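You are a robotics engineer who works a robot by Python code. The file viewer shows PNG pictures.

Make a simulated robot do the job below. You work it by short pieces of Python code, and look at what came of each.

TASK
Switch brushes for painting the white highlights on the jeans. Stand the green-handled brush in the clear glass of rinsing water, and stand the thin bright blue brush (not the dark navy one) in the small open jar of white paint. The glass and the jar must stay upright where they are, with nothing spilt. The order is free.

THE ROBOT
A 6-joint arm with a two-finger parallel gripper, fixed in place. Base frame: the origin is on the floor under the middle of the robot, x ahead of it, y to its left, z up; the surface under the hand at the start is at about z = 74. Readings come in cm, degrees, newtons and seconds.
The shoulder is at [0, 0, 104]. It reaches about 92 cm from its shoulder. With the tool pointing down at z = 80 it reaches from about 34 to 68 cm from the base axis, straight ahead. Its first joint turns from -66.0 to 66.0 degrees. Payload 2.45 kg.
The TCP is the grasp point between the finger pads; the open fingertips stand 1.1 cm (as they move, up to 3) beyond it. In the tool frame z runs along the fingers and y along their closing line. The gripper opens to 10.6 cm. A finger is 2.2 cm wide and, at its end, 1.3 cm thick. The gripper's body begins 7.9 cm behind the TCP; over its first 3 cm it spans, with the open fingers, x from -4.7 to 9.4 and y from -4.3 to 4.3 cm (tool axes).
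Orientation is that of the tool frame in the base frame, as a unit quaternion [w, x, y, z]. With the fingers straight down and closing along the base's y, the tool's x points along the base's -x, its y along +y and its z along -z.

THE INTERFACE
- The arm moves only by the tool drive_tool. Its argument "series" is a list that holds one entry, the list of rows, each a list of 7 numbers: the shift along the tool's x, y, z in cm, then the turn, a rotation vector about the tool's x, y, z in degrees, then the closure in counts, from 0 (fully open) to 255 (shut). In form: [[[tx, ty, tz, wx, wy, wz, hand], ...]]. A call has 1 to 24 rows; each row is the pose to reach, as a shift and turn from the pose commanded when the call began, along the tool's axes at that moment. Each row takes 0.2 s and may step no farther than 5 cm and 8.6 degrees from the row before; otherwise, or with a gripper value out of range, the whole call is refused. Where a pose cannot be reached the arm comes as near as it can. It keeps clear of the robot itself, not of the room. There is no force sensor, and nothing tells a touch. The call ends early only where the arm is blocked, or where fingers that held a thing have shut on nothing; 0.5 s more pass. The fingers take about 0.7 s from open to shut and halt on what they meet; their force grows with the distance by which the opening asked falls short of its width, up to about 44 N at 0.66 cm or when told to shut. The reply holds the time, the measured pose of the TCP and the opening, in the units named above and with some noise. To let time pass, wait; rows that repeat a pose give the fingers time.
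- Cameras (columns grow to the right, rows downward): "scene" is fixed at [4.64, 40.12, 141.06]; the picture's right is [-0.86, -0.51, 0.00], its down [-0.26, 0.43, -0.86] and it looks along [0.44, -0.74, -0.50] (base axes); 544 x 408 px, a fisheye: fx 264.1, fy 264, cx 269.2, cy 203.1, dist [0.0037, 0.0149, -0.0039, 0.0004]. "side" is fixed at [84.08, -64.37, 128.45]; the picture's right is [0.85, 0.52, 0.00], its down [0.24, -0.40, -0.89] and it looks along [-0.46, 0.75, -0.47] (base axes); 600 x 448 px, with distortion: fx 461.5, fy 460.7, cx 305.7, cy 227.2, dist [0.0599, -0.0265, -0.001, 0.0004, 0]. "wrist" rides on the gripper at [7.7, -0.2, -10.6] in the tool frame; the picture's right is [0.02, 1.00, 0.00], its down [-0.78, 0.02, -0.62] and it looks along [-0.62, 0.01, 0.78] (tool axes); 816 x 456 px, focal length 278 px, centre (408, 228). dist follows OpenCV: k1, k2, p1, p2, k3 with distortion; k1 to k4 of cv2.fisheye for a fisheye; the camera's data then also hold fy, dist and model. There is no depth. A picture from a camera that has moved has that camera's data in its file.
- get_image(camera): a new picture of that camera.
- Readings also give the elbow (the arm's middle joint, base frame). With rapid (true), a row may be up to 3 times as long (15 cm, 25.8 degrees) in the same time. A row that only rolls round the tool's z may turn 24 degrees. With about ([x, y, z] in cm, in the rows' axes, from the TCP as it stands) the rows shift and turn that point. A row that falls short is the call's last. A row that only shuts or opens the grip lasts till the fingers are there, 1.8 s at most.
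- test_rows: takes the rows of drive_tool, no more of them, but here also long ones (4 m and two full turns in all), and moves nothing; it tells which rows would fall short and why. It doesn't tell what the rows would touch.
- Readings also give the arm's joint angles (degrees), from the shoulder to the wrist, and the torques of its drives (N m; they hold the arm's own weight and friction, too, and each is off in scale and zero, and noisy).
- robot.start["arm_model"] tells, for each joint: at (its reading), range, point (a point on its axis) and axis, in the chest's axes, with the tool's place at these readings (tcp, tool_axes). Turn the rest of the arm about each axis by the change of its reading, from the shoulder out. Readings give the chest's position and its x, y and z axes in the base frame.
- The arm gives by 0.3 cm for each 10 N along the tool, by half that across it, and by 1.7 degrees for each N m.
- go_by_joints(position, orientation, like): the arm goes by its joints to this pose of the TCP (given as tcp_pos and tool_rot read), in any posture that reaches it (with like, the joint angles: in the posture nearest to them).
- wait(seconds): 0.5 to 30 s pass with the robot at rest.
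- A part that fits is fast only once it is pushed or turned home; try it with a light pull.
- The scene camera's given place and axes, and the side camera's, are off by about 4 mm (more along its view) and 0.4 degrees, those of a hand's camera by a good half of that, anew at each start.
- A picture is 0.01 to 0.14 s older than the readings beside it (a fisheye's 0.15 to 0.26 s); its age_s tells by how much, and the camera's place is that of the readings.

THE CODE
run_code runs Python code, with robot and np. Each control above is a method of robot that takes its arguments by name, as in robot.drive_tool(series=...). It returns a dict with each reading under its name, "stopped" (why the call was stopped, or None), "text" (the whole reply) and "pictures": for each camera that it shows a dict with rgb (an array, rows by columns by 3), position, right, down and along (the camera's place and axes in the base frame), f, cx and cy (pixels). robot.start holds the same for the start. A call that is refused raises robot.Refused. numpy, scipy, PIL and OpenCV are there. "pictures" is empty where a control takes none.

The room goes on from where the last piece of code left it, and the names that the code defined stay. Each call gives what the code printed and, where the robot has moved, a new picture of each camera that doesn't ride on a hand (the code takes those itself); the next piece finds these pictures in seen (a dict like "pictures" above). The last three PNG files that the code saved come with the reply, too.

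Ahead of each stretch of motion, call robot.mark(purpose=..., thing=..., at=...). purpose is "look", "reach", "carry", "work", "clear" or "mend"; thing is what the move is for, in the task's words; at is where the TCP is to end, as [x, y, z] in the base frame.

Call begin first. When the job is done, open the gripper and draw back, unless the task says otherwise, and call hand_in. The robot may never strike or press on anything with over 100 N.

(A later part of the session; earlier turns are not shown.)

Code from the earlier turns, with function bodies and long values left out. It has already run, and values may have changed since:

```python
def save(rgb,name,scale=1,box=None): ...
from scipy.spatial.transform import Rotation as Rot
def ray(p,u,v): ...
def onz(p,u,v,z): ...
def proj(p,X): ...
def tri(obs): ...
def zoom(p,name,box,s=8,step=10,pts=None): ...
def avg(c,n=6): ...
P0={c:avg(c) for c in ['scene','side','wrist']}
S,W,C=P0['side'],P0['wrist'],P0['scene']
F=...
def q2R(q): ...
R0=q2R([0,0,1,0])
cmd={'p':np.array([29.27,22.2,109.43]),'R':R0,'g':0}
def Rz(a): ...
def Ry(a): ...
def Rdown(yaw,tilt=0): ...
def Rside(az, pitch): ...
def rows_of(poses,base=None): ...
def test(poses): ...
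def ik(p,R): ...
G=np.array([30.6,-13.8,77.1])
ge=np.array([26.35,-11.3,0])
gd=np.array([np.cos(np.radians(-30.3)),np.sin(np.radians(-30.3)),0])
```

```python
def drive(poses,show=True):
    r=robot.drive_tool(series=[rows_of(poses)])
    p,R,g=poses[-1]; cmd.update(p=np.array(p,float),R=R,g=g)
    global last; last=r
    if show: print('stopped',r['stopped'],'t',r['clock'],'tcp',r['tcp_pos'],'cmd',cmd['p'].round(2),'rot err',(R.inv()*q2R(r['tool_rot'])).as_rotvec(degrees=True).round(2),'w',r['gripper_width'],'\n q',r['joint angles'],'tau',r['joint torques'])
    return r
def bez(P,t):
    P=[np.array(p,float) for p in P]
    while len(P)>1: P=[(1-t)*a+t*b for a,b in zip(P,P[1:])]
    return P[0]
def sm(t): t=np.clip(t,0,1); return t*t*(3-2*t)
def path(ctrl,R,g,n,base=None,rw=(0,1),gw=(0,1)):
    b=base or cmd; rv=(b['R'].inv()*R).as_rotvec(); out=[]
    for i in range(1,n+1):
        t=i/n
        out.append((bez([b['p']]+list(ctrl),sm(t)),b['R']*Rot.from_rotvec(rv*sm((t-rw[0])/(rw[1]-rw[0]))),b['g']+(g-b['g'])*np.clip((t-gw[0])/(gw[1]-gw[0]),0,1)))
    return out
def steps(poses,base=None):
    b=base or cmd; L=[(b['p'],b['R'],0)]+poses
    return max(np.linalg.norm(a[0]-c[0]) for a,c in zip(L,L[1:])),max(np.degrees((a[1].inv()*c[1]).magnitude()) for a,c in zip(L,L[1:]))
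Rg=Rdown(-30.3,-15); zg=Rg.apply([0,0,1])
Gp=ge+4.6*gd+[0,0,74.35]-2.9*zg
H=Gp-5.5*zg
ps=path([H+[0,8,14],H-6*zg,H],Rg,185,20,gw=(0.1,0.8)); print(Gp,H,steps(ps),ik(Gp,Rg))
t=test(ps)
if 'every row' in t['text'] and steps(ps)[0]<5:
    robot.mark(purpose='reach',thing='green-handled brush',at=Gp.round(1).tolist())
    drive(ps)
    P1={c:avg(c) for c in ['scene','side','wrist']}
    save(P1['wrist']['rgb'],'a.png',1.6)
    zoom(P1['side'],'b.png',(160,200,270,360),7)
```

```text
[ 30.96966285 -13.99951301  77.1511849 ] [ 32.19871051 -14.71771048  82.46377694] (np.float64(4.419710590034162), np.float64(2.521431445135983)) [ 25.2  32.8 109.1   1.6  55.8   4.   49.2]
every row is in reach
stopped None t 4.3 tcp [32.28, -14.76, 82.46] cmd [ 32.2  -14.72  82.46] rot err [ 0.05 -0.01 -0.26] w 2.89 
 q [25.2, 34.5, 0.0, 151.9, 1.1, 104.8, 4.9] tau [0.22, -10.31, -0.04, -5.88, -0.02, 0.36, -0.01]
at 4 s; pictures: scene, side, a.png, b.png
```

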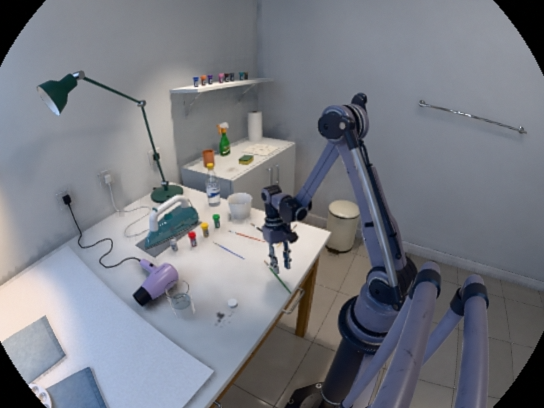

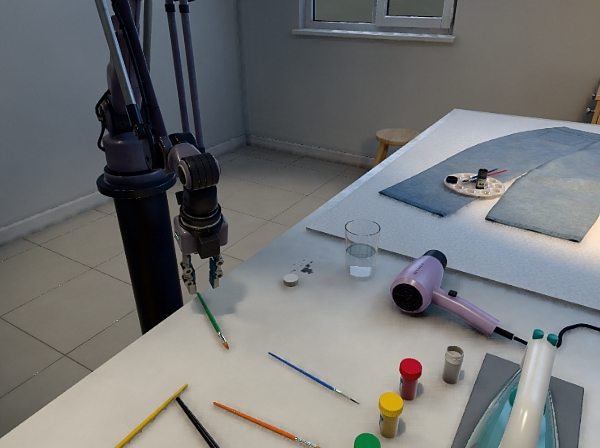

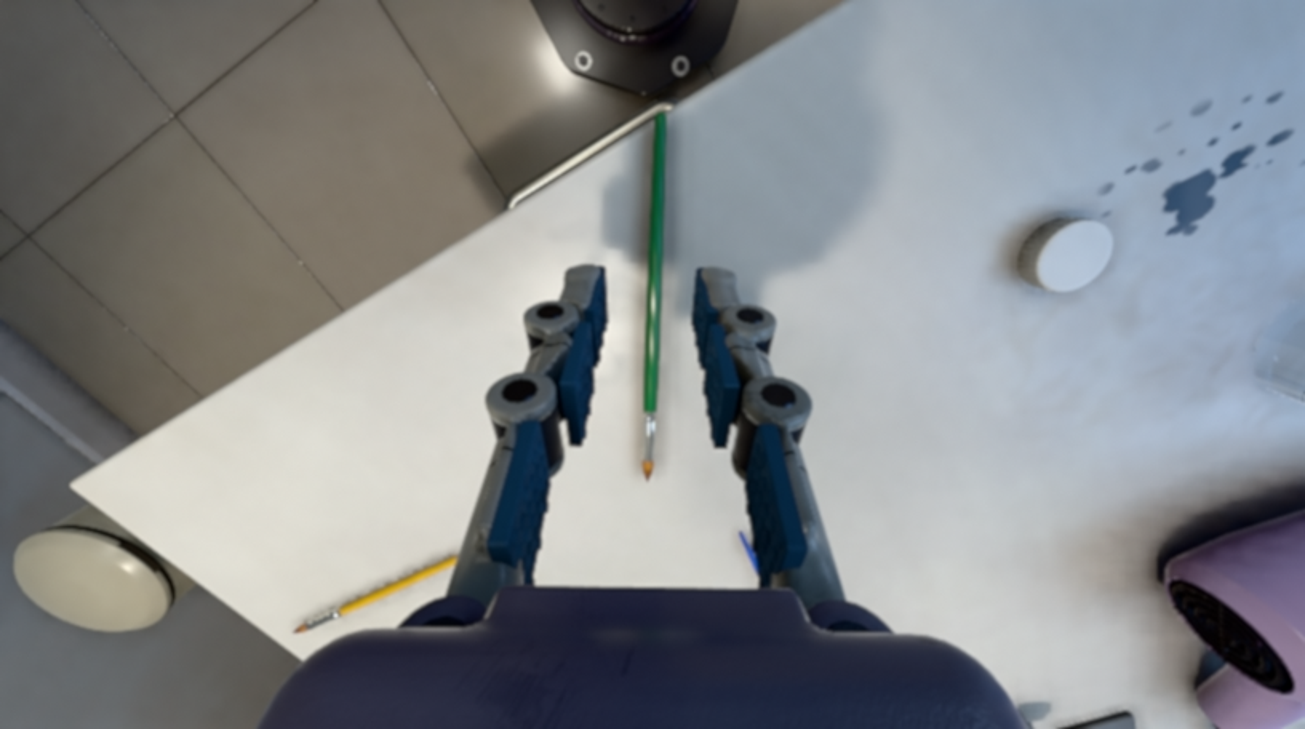

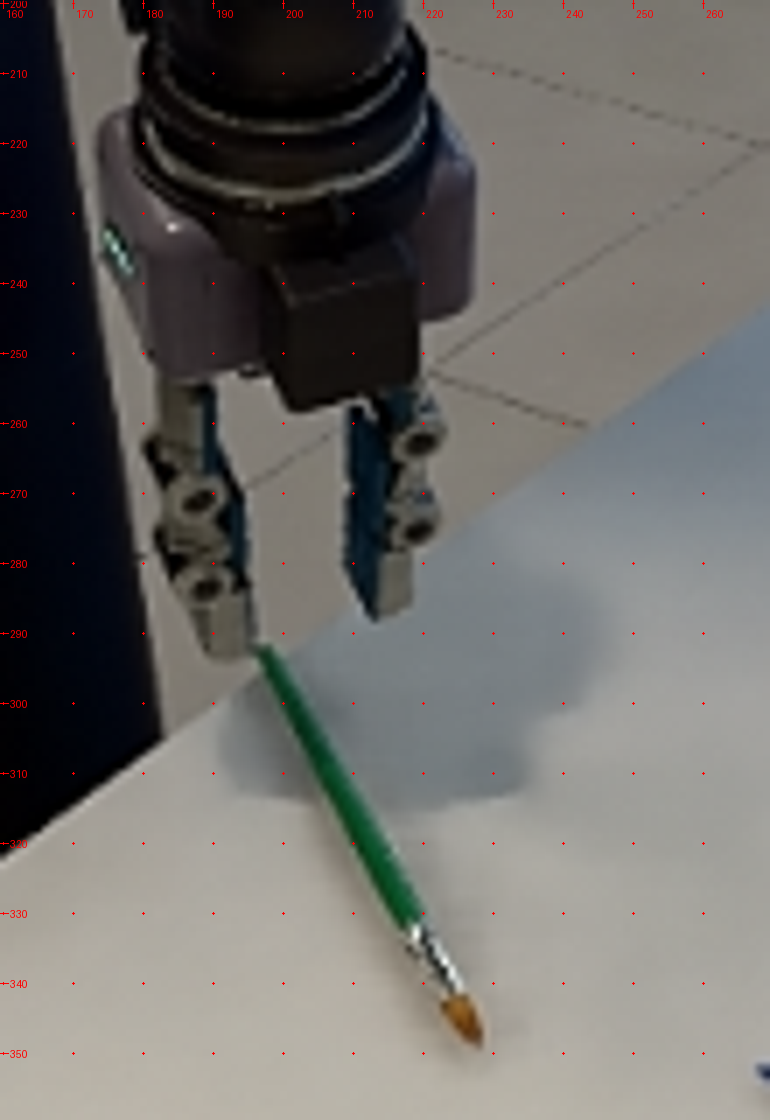

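```python
def ik(p,R):
    M=R.as_matrix(); w=np.array(p)-22.6*M[:,2]-[0,0,104]
    yaw=np.arctan2(w[1],w[0]); r=np.hypot(w[0],w[1])-10; d=np.hypot(r,w[2])
    L1=31.2;L2=28.8
    c=(L1**2+d*d-L2**2)/(2*L1*d)
    if abs(c)>1: return None
    a1=np.arctan2(w[2],r)+np.arccos(c); e=L1*np.array([np.cos(a1),np.sin(a1)])
    a2=np.arctan2(w[2]-e[1],r-e[0])
    Q=Rz(np.degrees(yaw)).inv()*R*R0.inv()*Ry(90)
    a,b,c=Q.as_euler('XYX',degrees=True)
    return np.round([-np.degrees(yaw),90-np.degrees(a1),90-np.degrees(a2),a,b,c],1)
print(ik(cmd['p'],cmd['R']),ik(Gp,Rg))
T1=(np.array(last['tcp_pos']),q2R(last['tool_rot']))
zoom(P1['wrist'],'a.png',(340,150,480,310),7)
zoom(P1['wrist'],'b.png',(620,40,816,200),6)
zoom(P1['scene'],'c.png',(150,200,310,330),7)
```

```text
[ 25.4  34.5 151.9   1.3 104.9   5.1] [ 25.2  43.7 163.3   1.4 104.9   5.3]
at 4 s; pictures: a.png, b.png, c.png
```

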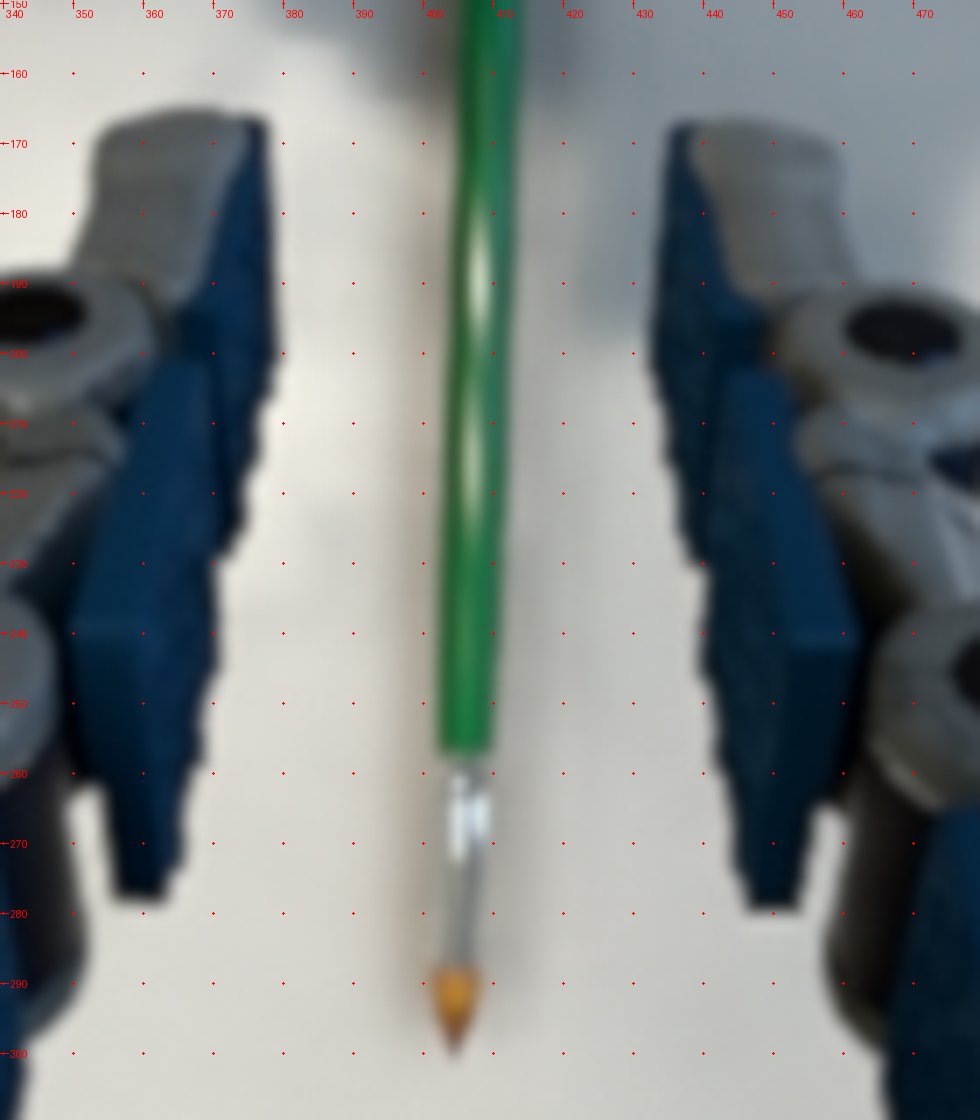

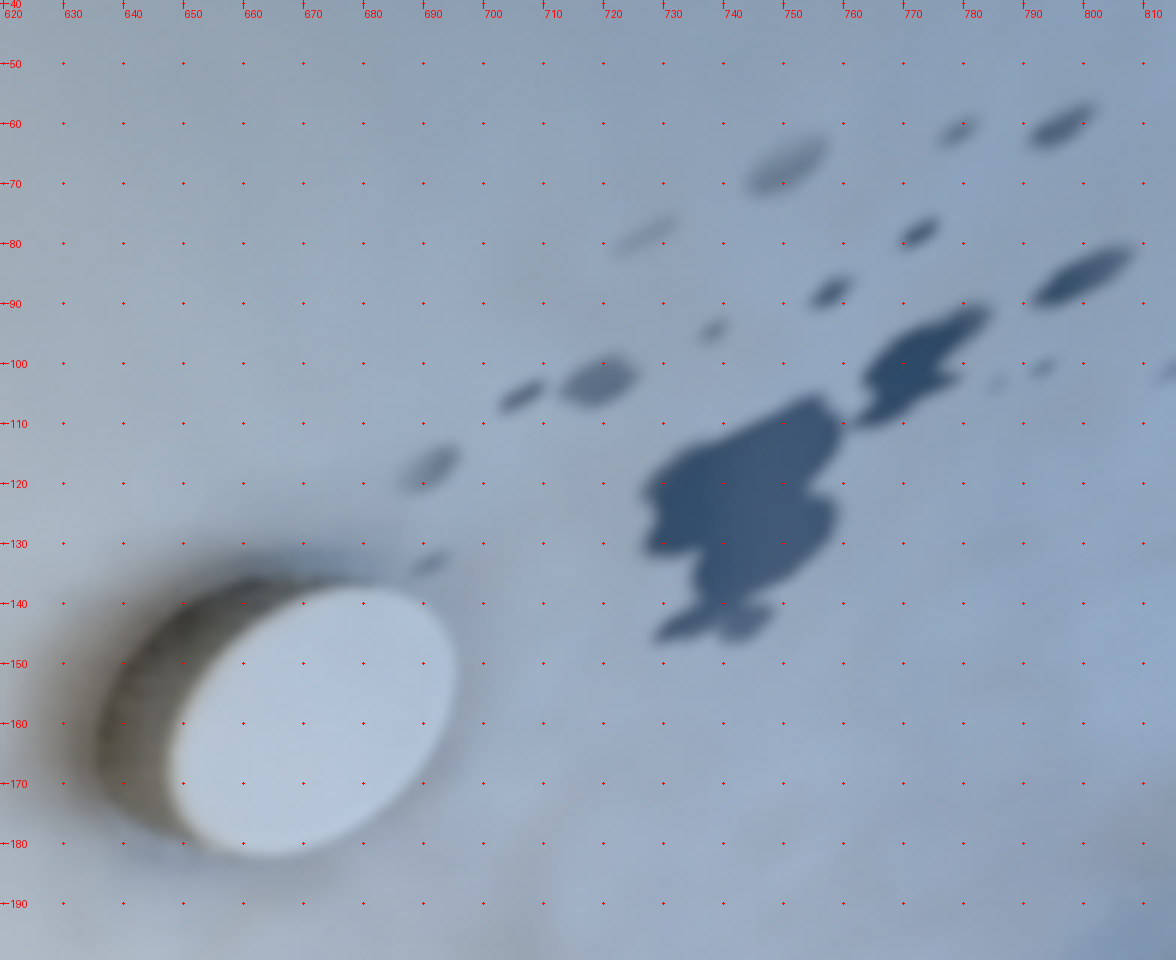

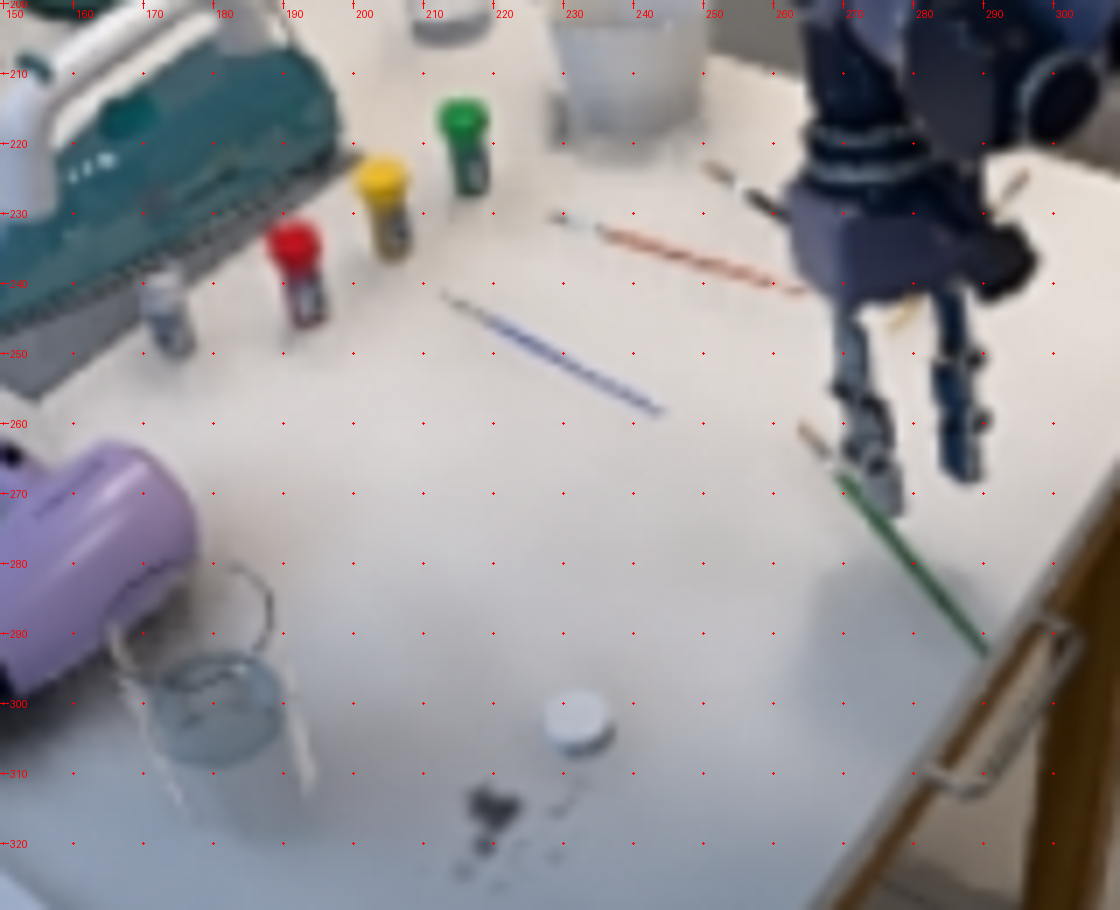

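```python
from scipy.optimize import least_squares
T0=(np.array([29.25,22.14,109.42]),R0)
V={'S':(S,'side',None),'C':(C,'scene',None),'W0':(W,'wrist',T0),'W1':(P1['wrist'],'wrist',T1)}
OB={
'g_end':{'S':(197.2,291.8),'W0':(165.3,44),'C':(290.7,293.3),'W1':(413,70.3)},
'g_fer':{'S':(218.3,331.3),'W0':(160,129),'C':(269.6,267.5),'W1':(406,257)},
'g_tip':{'S':(227.9,349),'W0':(158.5,150.3),'C':(263.8,259.8),'W1':(404.4,300.5)},
'b_end':{'S':(268,352),'W0':(192.7,182),'C':(244,258.6),'W1':(463,332)},
'b_fer':{'S':(333.3,388.7),'W0':(215.5,236.3),'C':(219.5,245.3)},
'b_tip':{'S':(359,403.3),'C':(212.5,241.3)},
'o_end':{'S':(212.8,402.2),'W0':(121.3,177.2),'C':(264.7,241.2)},
'y_end':{'S':(187,384),'W0':(104,147),'C':(276.7,247)},
'lid':{'S':(290.5,278.0),'W0':(284.5,143.3),'C':(231.8,302),'W1':(671.7,160.3)},
'stain':{'S':(307,270.3),'W0':(320,144.3),'C':(220,315),'W1':(743.5,123)},
'st2':{'W0':(339.3,139.8),'W1':(800,85.5),'C':(215.5,324)},
'st3':{'W0':(336.5,129.3),'W1':(796.5,60.5)},
'st4':{'W0':(329.8,140.2),'W1':(772,100),'C':(218.7,320.3)},
'glassrim':{'S':(362.2,227),'W0':(346.7,230.5),'C':(177,288.7)},
'water':{'S':(360,250),'W0':(353,211),'C':(180.5,300.7)},
'jar':{'S':(454.7,351),'W0':(278,296),'C':(172.5,240.5)},
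'red':{'S':(410.3,365.5),'C':(191.5,233.7)},
'yel':{'S':(390.8,401),'C':(204,224.7)},
}
# tool-fixed points: (view, toolpose, sx, sy, halfgap, key, u, v)
TO=[('W1',T1,1,-1,1.445,'a',377.7,166.5),('W1',T1,-1,-1,1.445,'a',379.5,200),('W1',T1,1,1,1.445,'a',435.3,167.3),('W1',T1,-1,1,1.445,'a',432.3,201),
('S',T1,-1,1,1.445,'a',213,288.3),('S',T1,1,1,1.445,'a',208.7,281),('S',T1,-1,-1,1.445,'a',196.3,292.3)]
def corr(p,e):
    M=np.array([p['right'],p['down'],p['along']]).T
    q=dict(p); q['position']=np.array(p['position'])+M@e[:3]
    M2=M@Rot.from_rotvec(e[3:],degrees=True).as_matrix()
    q['right'],q['down'],q['along']=M2.T; return q
def BA(show=True):
    global E,X
    names=list(OB); keys=sorted({t[5] for t in TO})
    x0=np.r_[np.zeros(18),np.concatenate([tri([(V[v][0],*uv) for v,uv in OB[n].items()])[0] for n in names]),[2.8]*len(keys),1.1,0]
    def un(x): return {'side':x[:6],'scene':x[6:12],'wrist':x[12:18]},dict(zip(names,x[18:18+3*len(names)].reshape(-1,3))),dict(zip(keys,x[18+3*len(names):]))
    def f(x):
        E,X,Z=un(x); cams={k:corr(v[0],E[v[1]]) for k,v in V.items()}
        r=[E['side']/[.3,.3,.5,.3,.3,.3],E['scene']/[.3,.3,.5,.3,.3,.3],E['wrist']/[.15,.15,.25,.17,.17,.17],[(x[-2]-1.1)/.1,x[-1]/.1]]
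        for n in names:
            for v,uv in OB[n].items(): r.append((proj(cams[v],X[n])[0]-uv)/(.5 if v in('S','C','W0') else 1.))
        for v,T,sx,sy,h,k,u,w in TO: r.append((proj(cams[v],T[0]+T[1].apply([sx*x[-2],sy*(h+x[-1]),Z[k]]))[0]-[u,w])/.8)
        return np.concatenate(r)
    s=least_squares(f,x0); E,X,Z=un(s.x); sd=np.sqrt(np.diag(np.linalg.inv(s.jac.T@s.jac))); _,Xs,Zs=un(sd)
    if show:
        print('cost',s.cost,len(s.fun)-len(x0),abs(s.fun).max()); print({k:v.round(2) for k,v in E.items()})
        for n in names: print(n,X[n].round(2),Xs[n].round(2))
        print(Z,Zs,s.x[-2:])
BA()
```

```text
cost 26.739015690891566 71 2.4279724838049788
{'side': array([ 0.12,  0.08,  0.21,  0.2 ,  0.07, -0.12]), 'scene': array([ 0.21,  0.38, -0.2 , -0.34,  0.14, -0.04]), 'wrist': array([ 0.22,  0.09, -0.08, -0.13, -0.09, -0.14])}
g_end [ 26.45 -11.08  74.37] [0.06 0.06 0.18]
g_fer [ 38.13 -17.96  74.52] [0.08 0.07 0.18]
g_tip [ 42.06 -20.36  74.29] [0.09 0.08 0.18]
b_end [ 48.2  -17.33  74.2 ] [0.1  0.08 0.18]
b_fer [ 61.26 -18.53  74.25] [0.12 0.12 0.19]
b_tip [ 65.63 -19.    74.2 ] [0.14 0.18 0.24]
o_end [ 47.43 -30.01  74.26] [0.1  0.1  0.19]
y_end [ 41.66 -29.41  74.21] [0.1  0.1  0.18]
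lid [39.98  2.05 75.03] [0.08 0.07 0.17]
stain [40.41  7.64 73.96] [0.09 0.08 0.17]
st2 [39.54 11.01 74.  ] [0.09 0.08 0.17]
st3 [37.78 10.78 74.01] [0.09 0.09 0.17]
st4 [39.65  9.39 73.98] [0.09 0.08 0.17]
glassrim [50.41 12.89 84.89] [0.13 0.09 0.2 ]
water [50.34 13.03 79.44] [0.12 0.1  0.2 ]
jar [75.26 -6.74 79.24] [0.14 0.15 0.2 ]
red [ 70.8  -13.39  79.55] [0.14 0.2  0.23]
yel [ 70.83 -20.8   79.44] [0.14 0.19 0.24]
{'a': np.float64(3.0210879258273455)} {'a': np.float64(0.1720352551366381)} [1.05799374 0.07791446]
at 4 s; pictures: none, as the robot has not moved
```

```python
gd=X['g_tip']-X['g_end']; Lg=np.linalg.norm(gd); gd[2]=0; gd/=np.linalg.norm(gd); yaw=np.degrees(np.arctan2(gd[1],gd[0])); print(Lg,yaw)
Rg=Rdown(yaw,-13); zg=Rg.apply([0,0,1])
Gp=X['g_end']+4.4*gd-3*zg; Gp[2]=74.06+3*np.cos(np.radians(13))+1.08*np.sin(np.radians(13))
print(Gp,ik(Gp,Rg))
ps=path([Gp],Rg,185,8)
t=test(ps)
if 'every row' in t['text']:
    robot.mark(purpose='reach',thing='green-handled brush',at=Gp.round(1).tolist())
    drive(ps+[(Gp,Rg,255)])
    T2=(np.array(last['tcp_pos']),q2R(last['tool_rot']))
    P2={c:avg(c) for c in ['side','wrist']}
    save(P2['wrist']['rgb'],'a.png',1.6)
    zoom(P2['side'],'b.png',(160,240,270,360),8)
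```

```text
18.161926962492256 -30.709147299809278
[ 30.81043596 -13.67615021  77.22605733] [ 24.8  42.5 164.5   1.4 102.9   6. ]
every row is in reach
stopped None t 6.7 tcp [30.76, -13.49, 77.23] cmd [ 30.81 -13.68  77.23] rot err [ 0.05  0.09 -0.25] w 0.81 
 q [24.8, 42.5, 0.0, 164.5, 1.5, 103.1, 5.9] tau [0.46, -9.41, -0.28, -4.55, 0.03, 0.4, 0.02]
at 7 s; pictures: scene, side, a.png, b.png
```

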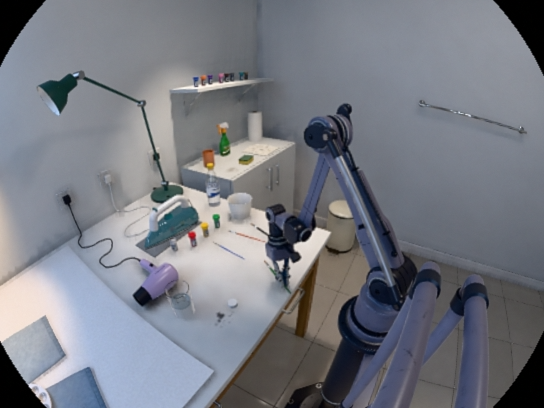

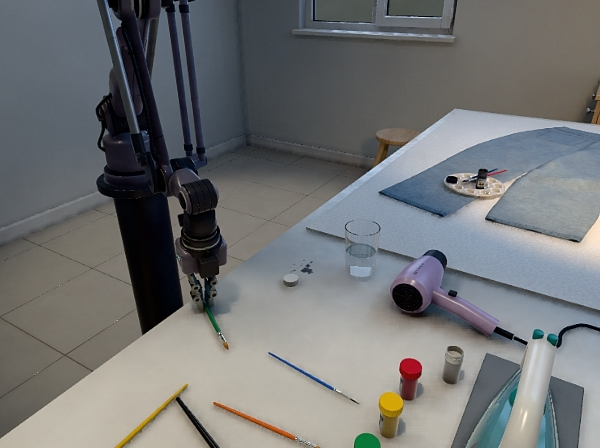

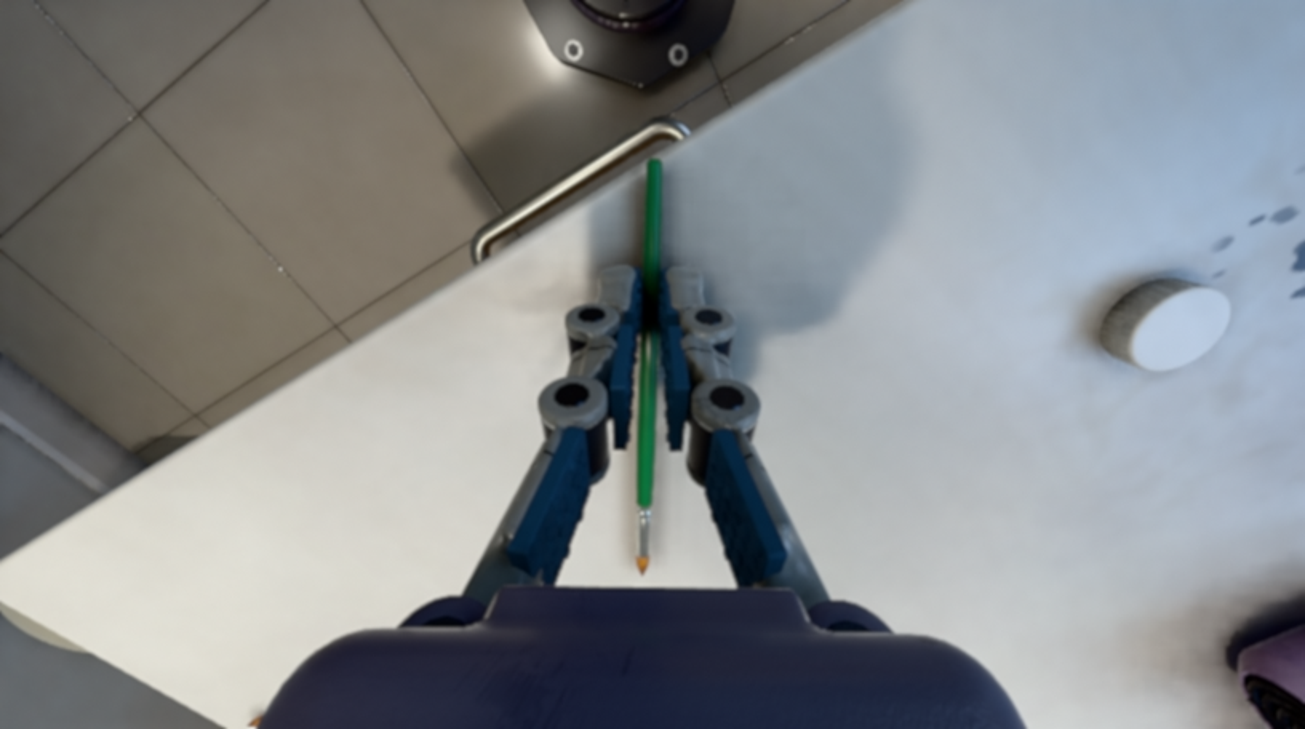

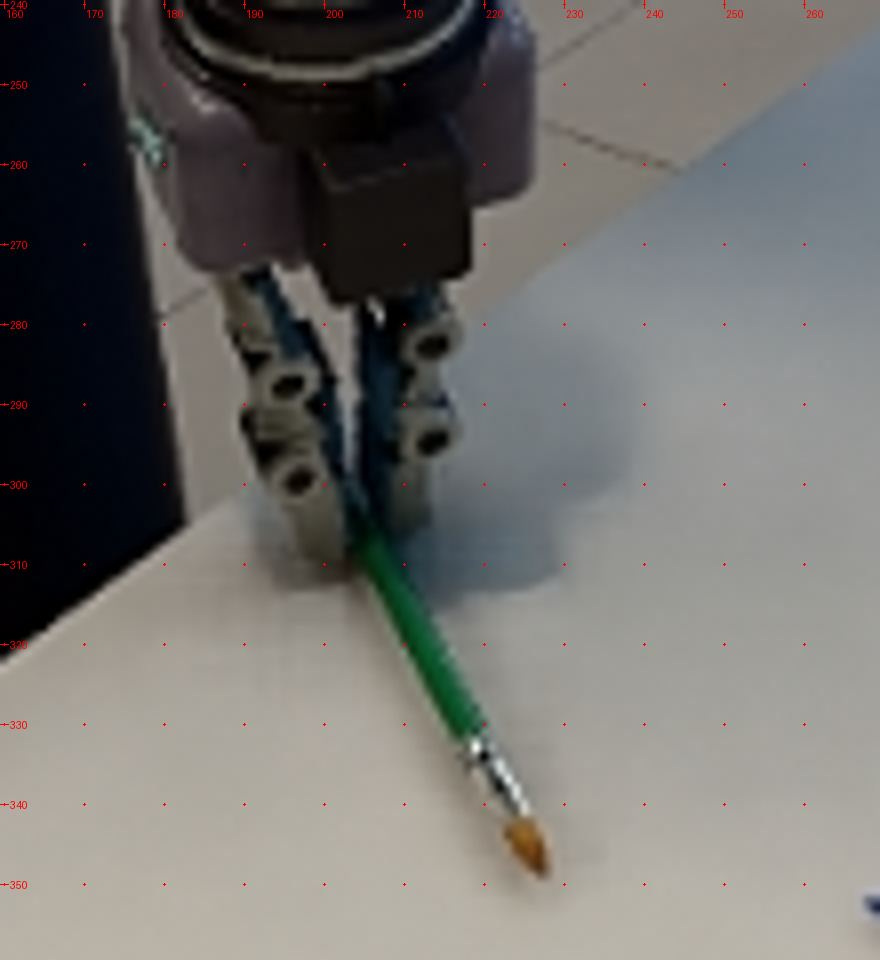

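```python
tipT=T2[1].inv().apply(X['g_tip']-T2[0]); endT=T2[1].inv().apply(X['g_end']-T2[0]); print(tipT,endT)
tipT[1]=0; endT[1]=0
GL=np.array([50.4,12.95,84.85])
def hd(az): return np.array([np.cos(np.radians(az)),np.sin(np.radians(az)),0])
def place(tip,az,pitch,tipT): 
    R=Rside(az,pitch); return np.array(tip)-R.apply(tipT),R
for az in [50,60,70,80,90]:
    a=place(GL+[0,0,2.5]+0.5*hd(az),az,0,tipT); b=place(GL+[0,0,-9.6]-2*hd(az),az,10,tipT)
    print(az,a[0].round(1),ik(*a),b[0].round(1),ik(*b),ik(b[0]-b[1].apply([0,0,8])+[0,0,3],b[1]))
az=75
pa,Ra=place(GL+[0,0,2.5]+0.5*hd(az),az,0,tipT)
ps=path([cmd['p']+[1,0,22],pa+[-6,-14,10],pa],Ra,255,24,rw=(0.1,0.97))
print(steps(ps))
for p,R,g in ps: print(p.round(1),(p+R.apply(tipT)).round(1),ik(p,R))
```

```text
[-13.54698914  -0.19437734  -0.13035905] [ 4.16146596 -0.1123343   3.90194524]
50 [ 50.8  13.4 100.9] [  6.1  37.6 165.   90.   56.1  90. ] [50.7 13.3 88.6] [  5.9  56.4 178.8  78.   56.4  96.7] [ 17.3  46.  179.2  79.2  67.7  94.2]
60 [ 50.7  13.5 100.9] [  8.8  39.9 159.9  90.   68.8  90. ] [50.6 13.4 88.6] [  8.5  56.9 172.4  79.3  68.8  93.9] [ 19.7  47.1 170.1  79.8  79.9  91.8]
70 [ 50.6  13.5 100.9] [ 10.2  42.8 154.5  90.   80.2  90. ] [50.6 13.4 88.6] [  9.9  58.3 165.8  79.8  80.1  91.8] [ 20.3  49.7 161.5  80.   90.3  89.9]
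80 [ 50.5  13.6 100.9] [ 10.6  46.3 149.   90.   90.6  90. ] [50.5 13.4 88.6] [ 10.3  60.4 159.1  80.   90.3  89.9] [ 19.8  53.5 153.1  79.9  99.6  88.3]
90 [ 50.4  13.6 100.9] [ 10.1  50.2 143.3  90.  100.1  90. ] [50.4 13.4 88.6] [  9.9  63.3 152.5  79.9  99.8  88.3] [ 18.3  58.2 144.9  79.5 108.   86.7]
(np.float64(3.044115840582117), np.float64(7.3721922373055335))
[ 30.8 -13.7  77.6] [ 42.2 -20.4  74.6] [ 24.8  41.8 163.9   1.4 102.9   6.1]
[ 30.9 -13.7  78.5] [ 42.3 -20.4  75.6] [ 24.8  39.9 162.2   1.4 102.9   6.1]
[ 31.  -13.6  80. ] [ 42.4 -20.4  77. ] [ 24.7  36.9 159.2   1.6 103.1   6.3]
[ 31.2 -13.5  81.9] [ 42.4 -20.4  78.8] [ 25.   33.6 155.1   2.5 103.9   7. ]
[ 31.6 -13.2  84.2] [ 42.5 -20.3  80.7] [ 25.4  30.4 150.1   4.3 105.4   8.3]
[ 32.1 -12.8  86.7] [ 42.7 -20.1  82.6] [ 26.   27.7 144.6   6.8 107.4  10.3]
[ 32.8 -12.1  89.4] [ 42.9 -19.7  84.6] [ 26.5  25.7 139.2  10.2 109.8  13.1]
[ 33.6 -11.2  92.1] [ 43.2 -19.   86.4] [ 26.9  24.7 134.1  14.4 112.4  16.9]
[ 34.7 -10.1  94.6] [ 43.6 -18.   88.1] [ 27.1  24.4 129.8  19.5 114.9  21.6]
[35.9 -8.7 97.1] [ 44.  -16.6  89.5] [ 27.2  24.8 126.4  25.5 117.1  27.4]
[37.3 -7.1 99.2] [ 44.5 -14.8  90.7] [ 27.   25.6 124.1  32.3 118.6  34.1]
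[ 38.8  -5.3 101.1] [ 45.1 -12.7  91.6] [ 26.5  26.7 122.9  39.7 119.3  41.5]
[ 40.4  -3.3 102.5] [ 45.7 -10.2  92.2] [ 25.8  27.8 123.   47.4 118.9  49.3]
[ 41.9  -1.3 103.6] [46.3 -7.5 92.4] [ 24.8  29.  124.2  55.  117.4  57. ]
[ 43.4   0.9 104.2] [46.9 -4.6 92.4] [ 23.5  30.3 126.4  62.1 114.7  64.2]
[ 44.9   3.  104.5] [47.6 -1.6 92.1] [ 22.   31.7 129.5  68.5 111.2  70.6]
[ 46.2   5.1 104.4] [48.2  1.4 91.5] [ 20.2  33.3 133.2  74.1 107.   76.1]
[ 47.3   7.1 104. ] [48.7  4.3 90.9] [ 18.4  35.2 137.2  78.7 102.4  80.5]
[ 48.3   8.9 103.5] [49.2  6.9 90.1] [ 16.4  37.2 141.3  82.5  97.8  84. ]
[ 49.1  10.5 102.8] [49.6  9.2 89.3] [ 14.6  39.4 145.   85.6  93.6  86.6]
[ 49.8  11.8 102.1] [50.  11.  88.5] [ 12.9  41.4 148.1  87.8  89.9  88.4]
[ 50.2  12.7 101.5] [50.2 12.4 87.9] [ 11.6  43.1 150.4  89.3  87.3  89.5]
[ 50.5  13.3 101. ] [50.4 13.2 87.5] [ 10.8  44.1 151.6  90.   85.8  90. ]
[ 50.6  13.6 100.9] [50.5 13.4 87.4] [ 10.5  44.5 151.8  90.   85.5  90. ]
at 7 s; pictures: none, as the robot has not moved
```

```python
def wc(p,R): return np.array(p)-R.apply([0,0,22.6])
def fkw(w,abc):
    R=Rz(np.degrees(np.arctan2(w[1],w[0])))*Rot.from_euler('XYX',abc,degrees=True)*Ry(-90)*R0
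    return w+R.apply([0,0,22.6]),R
def wj(p,R):
    w=wc(p,R); return (Rz(np.degrees(np.arctan2(w[1],w[0]))).inv()*R*R0.inv()*Ry(90)).as_euler('XYX',degrees=True)
def jpath(ctrl,R,g,n,base=None,rw=(0,1),gw=(0,1)):
    b=base or cmd; a0=wj(b['p'],b['R']); a1=wj(ctrl[-1],R); out=[]; Rp=b['R']
    for i in range(1,n+1):
        t=i/n; p=bez([b['p']]+list(ctrl),sm(t)); a=a0+(a1-a0)*sm((t-rw[0])/(rw[1]-rw[0]))
        for k in range(60): Rp=fkw(wc(p,Rp),a)[1]
        out.append((p,Rp,b['g']+(g-b['g'])*np.clip((t-gw[0])/(gw[1]-gw[0]),0,1)))
    return out
az=80
pa,Ra=place(GL+[0,0,2.5]+0.8*hd(az),az,1,tipT)
ps=jpath([cmd['p']+[1,0,20],pa+[-3,-8,7],pa],Ra,255,24,rw=(0.08,0.95))
print(steps(ps))
for p,R,g in ps[1::2]: print(p.round(1),(p+R.apply(tipT)).round(1),ik(p,R))
t=test(ps)
tips=np.array([p+R.apply(tipT) for p,R,g in ps]); near=np.linalg.norm(tips[:,:2]-GL[:2],axis=1)<7
if 'every row' in t['text'] and steps(ps)[1]<8.6 and tips[near,2].min()>87:
    robot.mark(purpose='carry',thing='green-handled brush',at=[50.5,13.4,88.6])
    drive(ps)
    T3=(np.array(last['tcp_pos']),q2R(last['tool_rot']))
    P3={c:avg(c) for c in ['side','wrist','scene']}
    save(P3['wrist']['rgb'],'a.png',1.6)
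    zoom(corr(P3['side'],E['side']),'b.png',(300,100,420,290),6,pts=[pa+Ra.apply(tipT),pa+Ra.apply(endT),GL])
```

```text
(np.float64(3.253129319812182), np.float64(7.4668153248851965))
[ 30.9 -13.7  78.4] [ 42.3 -20.4  75.5] [ 24.7  40.1 162.4   1.4 102.9   6. ]
[ 31.3 -13.4  81.5] [ 42.3 -20.6  78.6] [ 25.6  33.8 156.4   3.8 102.6   8.4]
[ 32.3 -12.3  85.9] [ 42.4 -20.8  82.8] [ 27.4  25.8 147.9  10.1 101.6  14.4]
[ 34.1 -10.2  90.8] [ 42.8 -19.9  87. ] [ 28.6  18.8 139.2  19.3 100.3  23.3]
[36.7 -7.  95.4] [ 43.8 -17.3  90.2] [ 28.4  14.6 132.8  30.6  98.6  34. ]
[40.  -2.8 99.2] [ 45.5 -12.7  91.8] [ 26.4  14.3 130.3  42.9  96.8  45.9]
[ 43.3   1.8 101.7] [47.5 -6.7 92. ] [ 23.   17.9 131.8  55.4  94.9  57.8]
[ 46.2   6.1 102.9] [49.2 -0.  91.2] [ 19.1  24.4 136.   67.2  93.2  69.1]
[ 48.4   9.6 102.9] [50.1  6.  90. ] [ 15.3  32.4 141.2  77.2  91.7  78.7]
[ 49.7  12.1 102.2] [50.4 10.6 88.7] [ 12.4  39.7 145.6  84.7  90.5  85.9]
[ 50.4  13.6 101.3] [50.4 13.1 87.7] [ 10.5  44.4 148.1  88.6  90.   89.6]
[ 50.6  14.1 100.9] [50.5 13.7 87.4] [  9.9  45.6 148.4  89.   89.9  90. ]
every row is in reach
stopped None t 11.9 tcp [50.68, 14.26, 100.71] cmd [ 50.6   14.1  100.89] rot err [ 0.25 -0.05  0.14] w 0.81 
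 q [9.7, 45.7, 0.0, 148.3, 88.9, 89.9, 90.1] tau [-0.24, -11.58, -0.2, -7.13, 1.13, 0.08, 0.04]
at 12 s; pictures: scene, side, a.png, b.png
```

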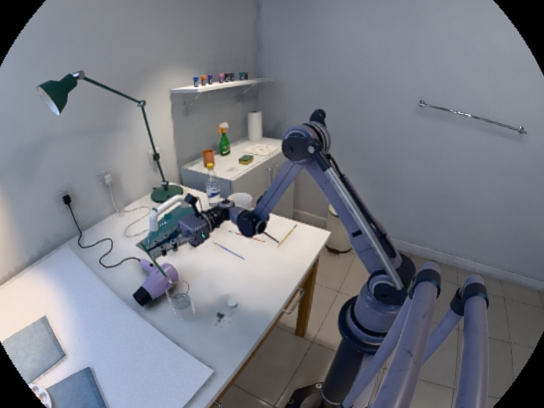

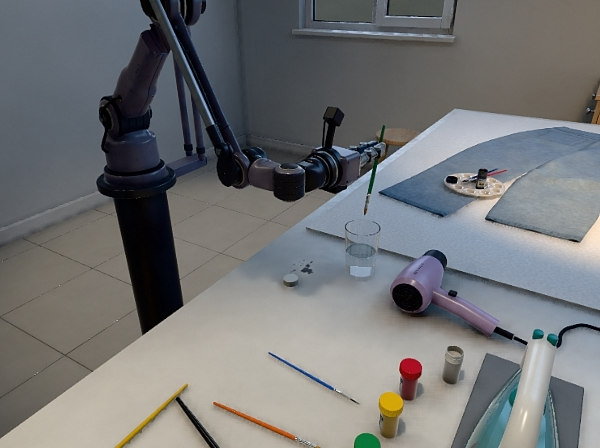

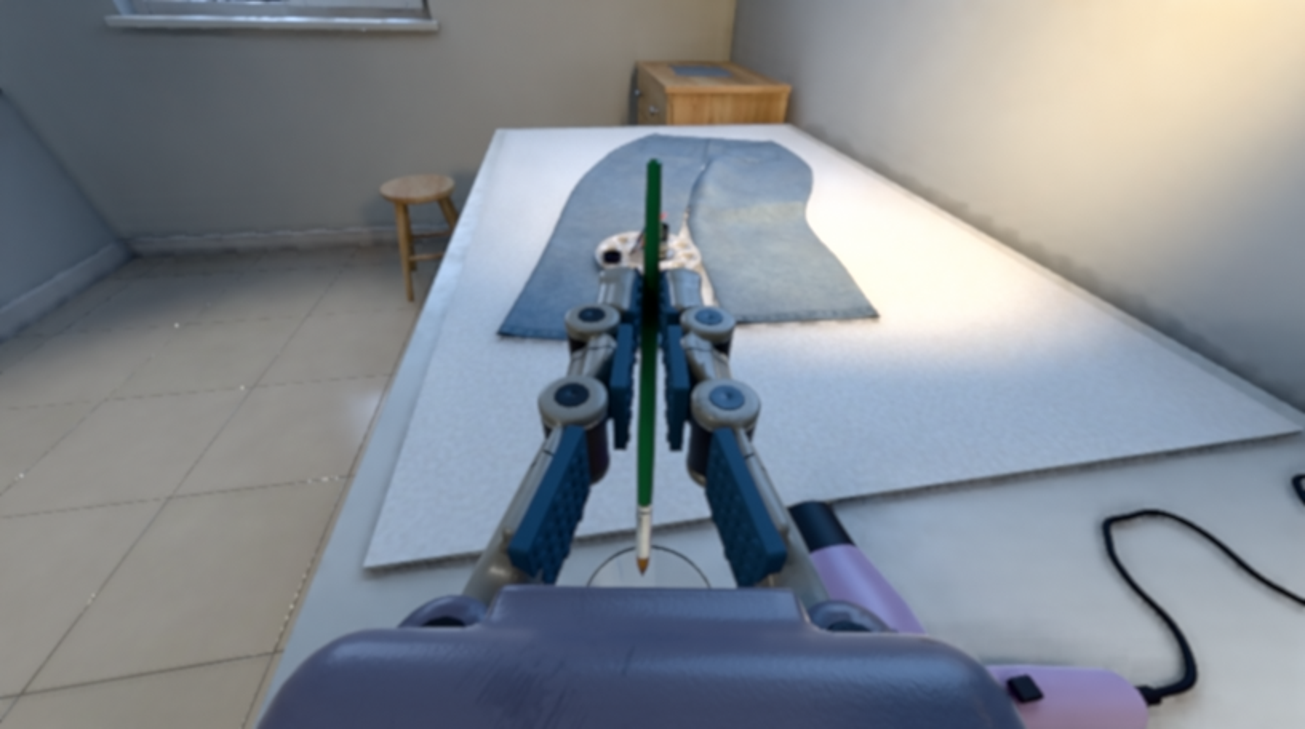

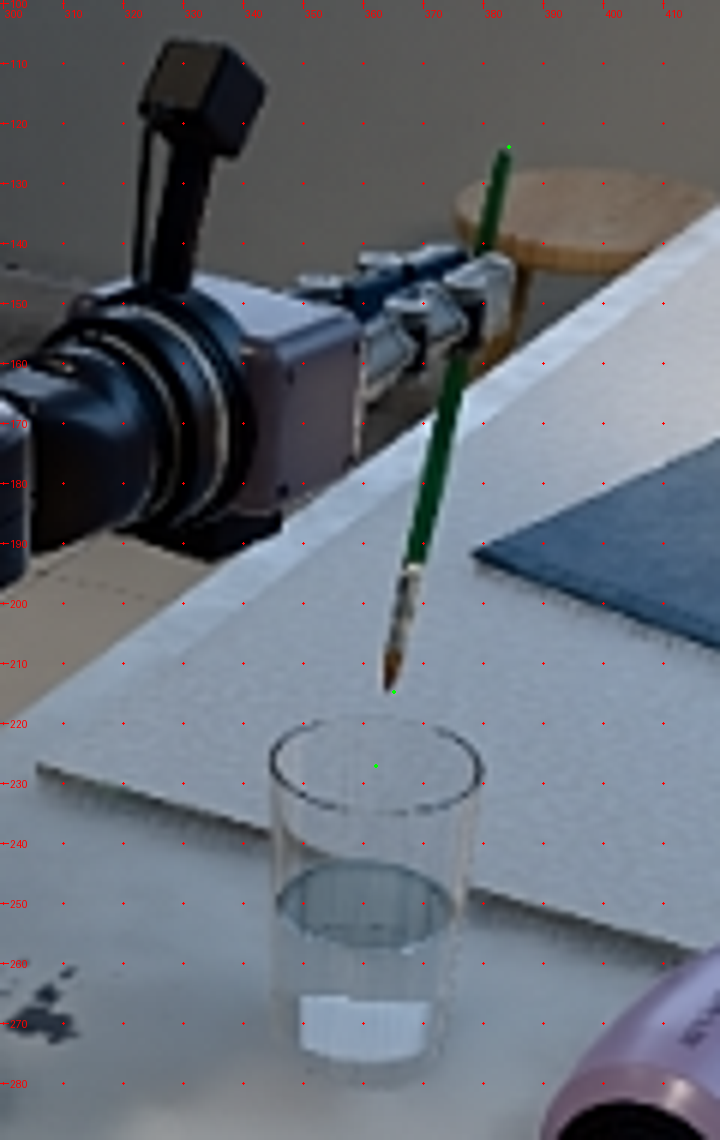

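```python
def circ(c,r,n=36): return np.array([np.array(c)+r*hd(a) for a in np.linspace(0,360,n,endpoint=False)])
gp=np.vstack([circ(GL,3.5),circ([50.4,12.95,79.45],3.05),circ([50.4,12.95,75],2.8),circ([50.4,12.95,74],3.1)])
zoom(corr(P3['side'],E['side']),'a.png',(330,205,400,290),12,pts=gp)
zoom(corr(P3['scene'],E['scene']),'b.png',(130,235,210,330),10,pts=np.vstack([gp,pa+Ra.apply(tipT),pa+Ra.apply(endT)]))
zoom(corr(P3['wrist'],E['wrist']),'c.png',(340,300,470,380),8,pts=np.vstack([gp[:36],T3[0]+T3[1].apply(tipT)]))
```

```text
at 12 s; pictures: a.png, b.png, c.png
```

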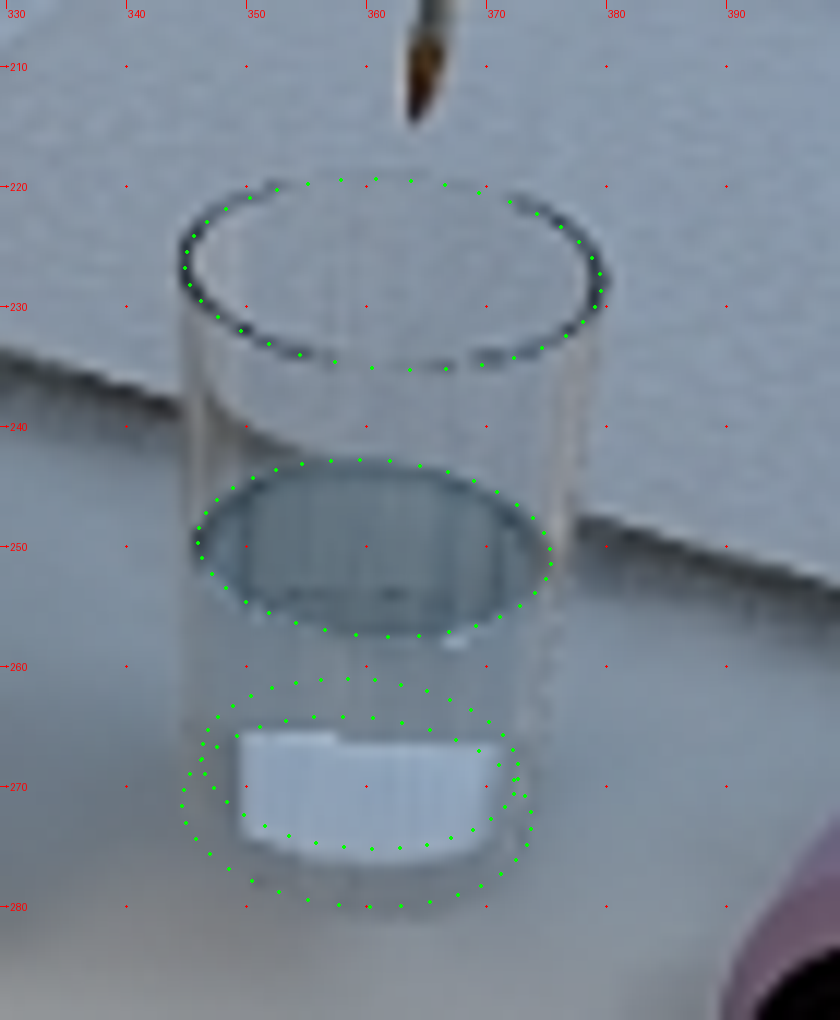

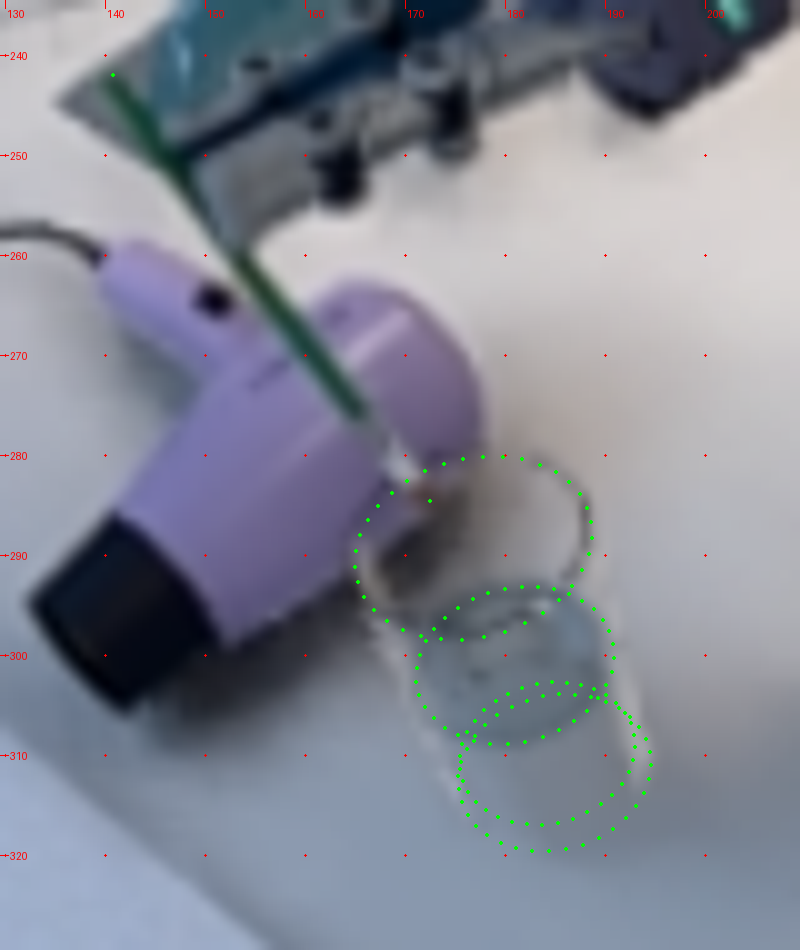

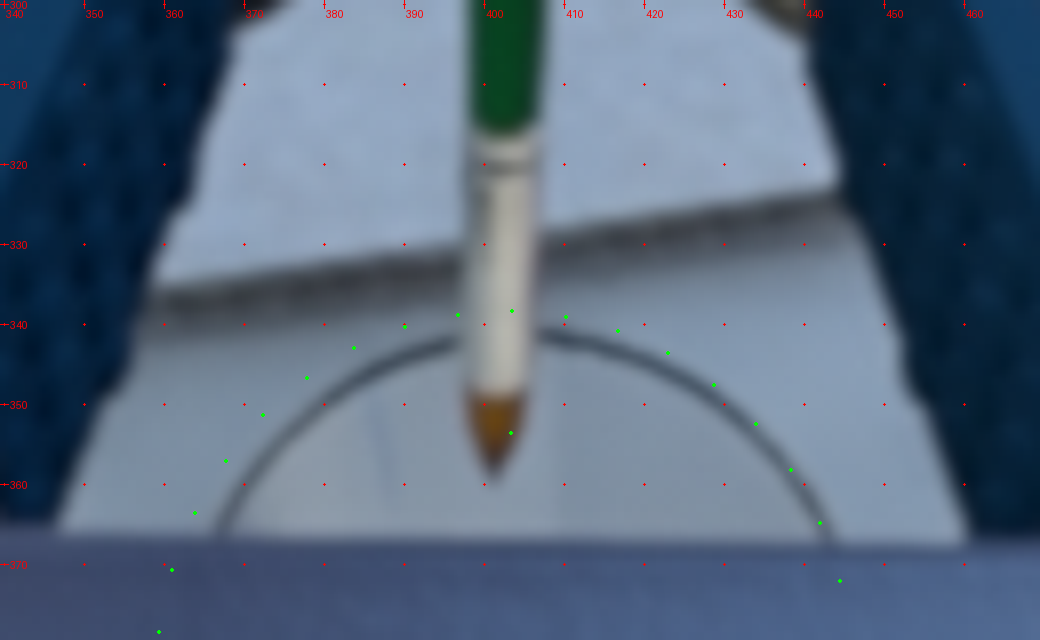

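```python
pb,Rb=place(np.r_[GL[:2],75.45]-1.6*hd(az),az,10,tipT)
ps=path([pb],Rb,255,12)
print(steps(ps),ik(pb,Rb))
t=test(ps)
if 'every row' in t['text']:
    robot.mark(purpose='carry',thing='green-handled brush',at=pb.round(1).tolist())
    drive(ps)
    T4=(np.array(last['tcp_pos']),q2R(last['tool_rot']))
    P4={c:avg(c) for c in ['side','wrist']}
    save(P4['wrist']['rgb'],'a.png',1.6)
    zoom(corr(P4['side'],E['side']),'b.png',(300,150,420,290),8,pts=np.vstack([gp[:36],pb+Rb.apply(tipT),pb+Rb.apply(endT)]))
```

```text
(np.float64(1.501898535178482), np.float64(1.114583333333337)) [  9.8  60.1 158.9  80.   89.8  90. ]
every row is in reach
stopped None t 14.8 tcp [50.46, 13.79, 88.77] cmd [50.55 13.82 88.77] rot err [-0.09  0.16 -0.1 ] w 0.81 
 q [9.8, 60.3, 0.0, 159.1, 80.2, 89.8, 89.9] tau [0.54, -12.09, -0.28, -5.01, 1.14, 0.06, 0.0]
at 15 s; pictures: scene, side, a.png, b.png
```

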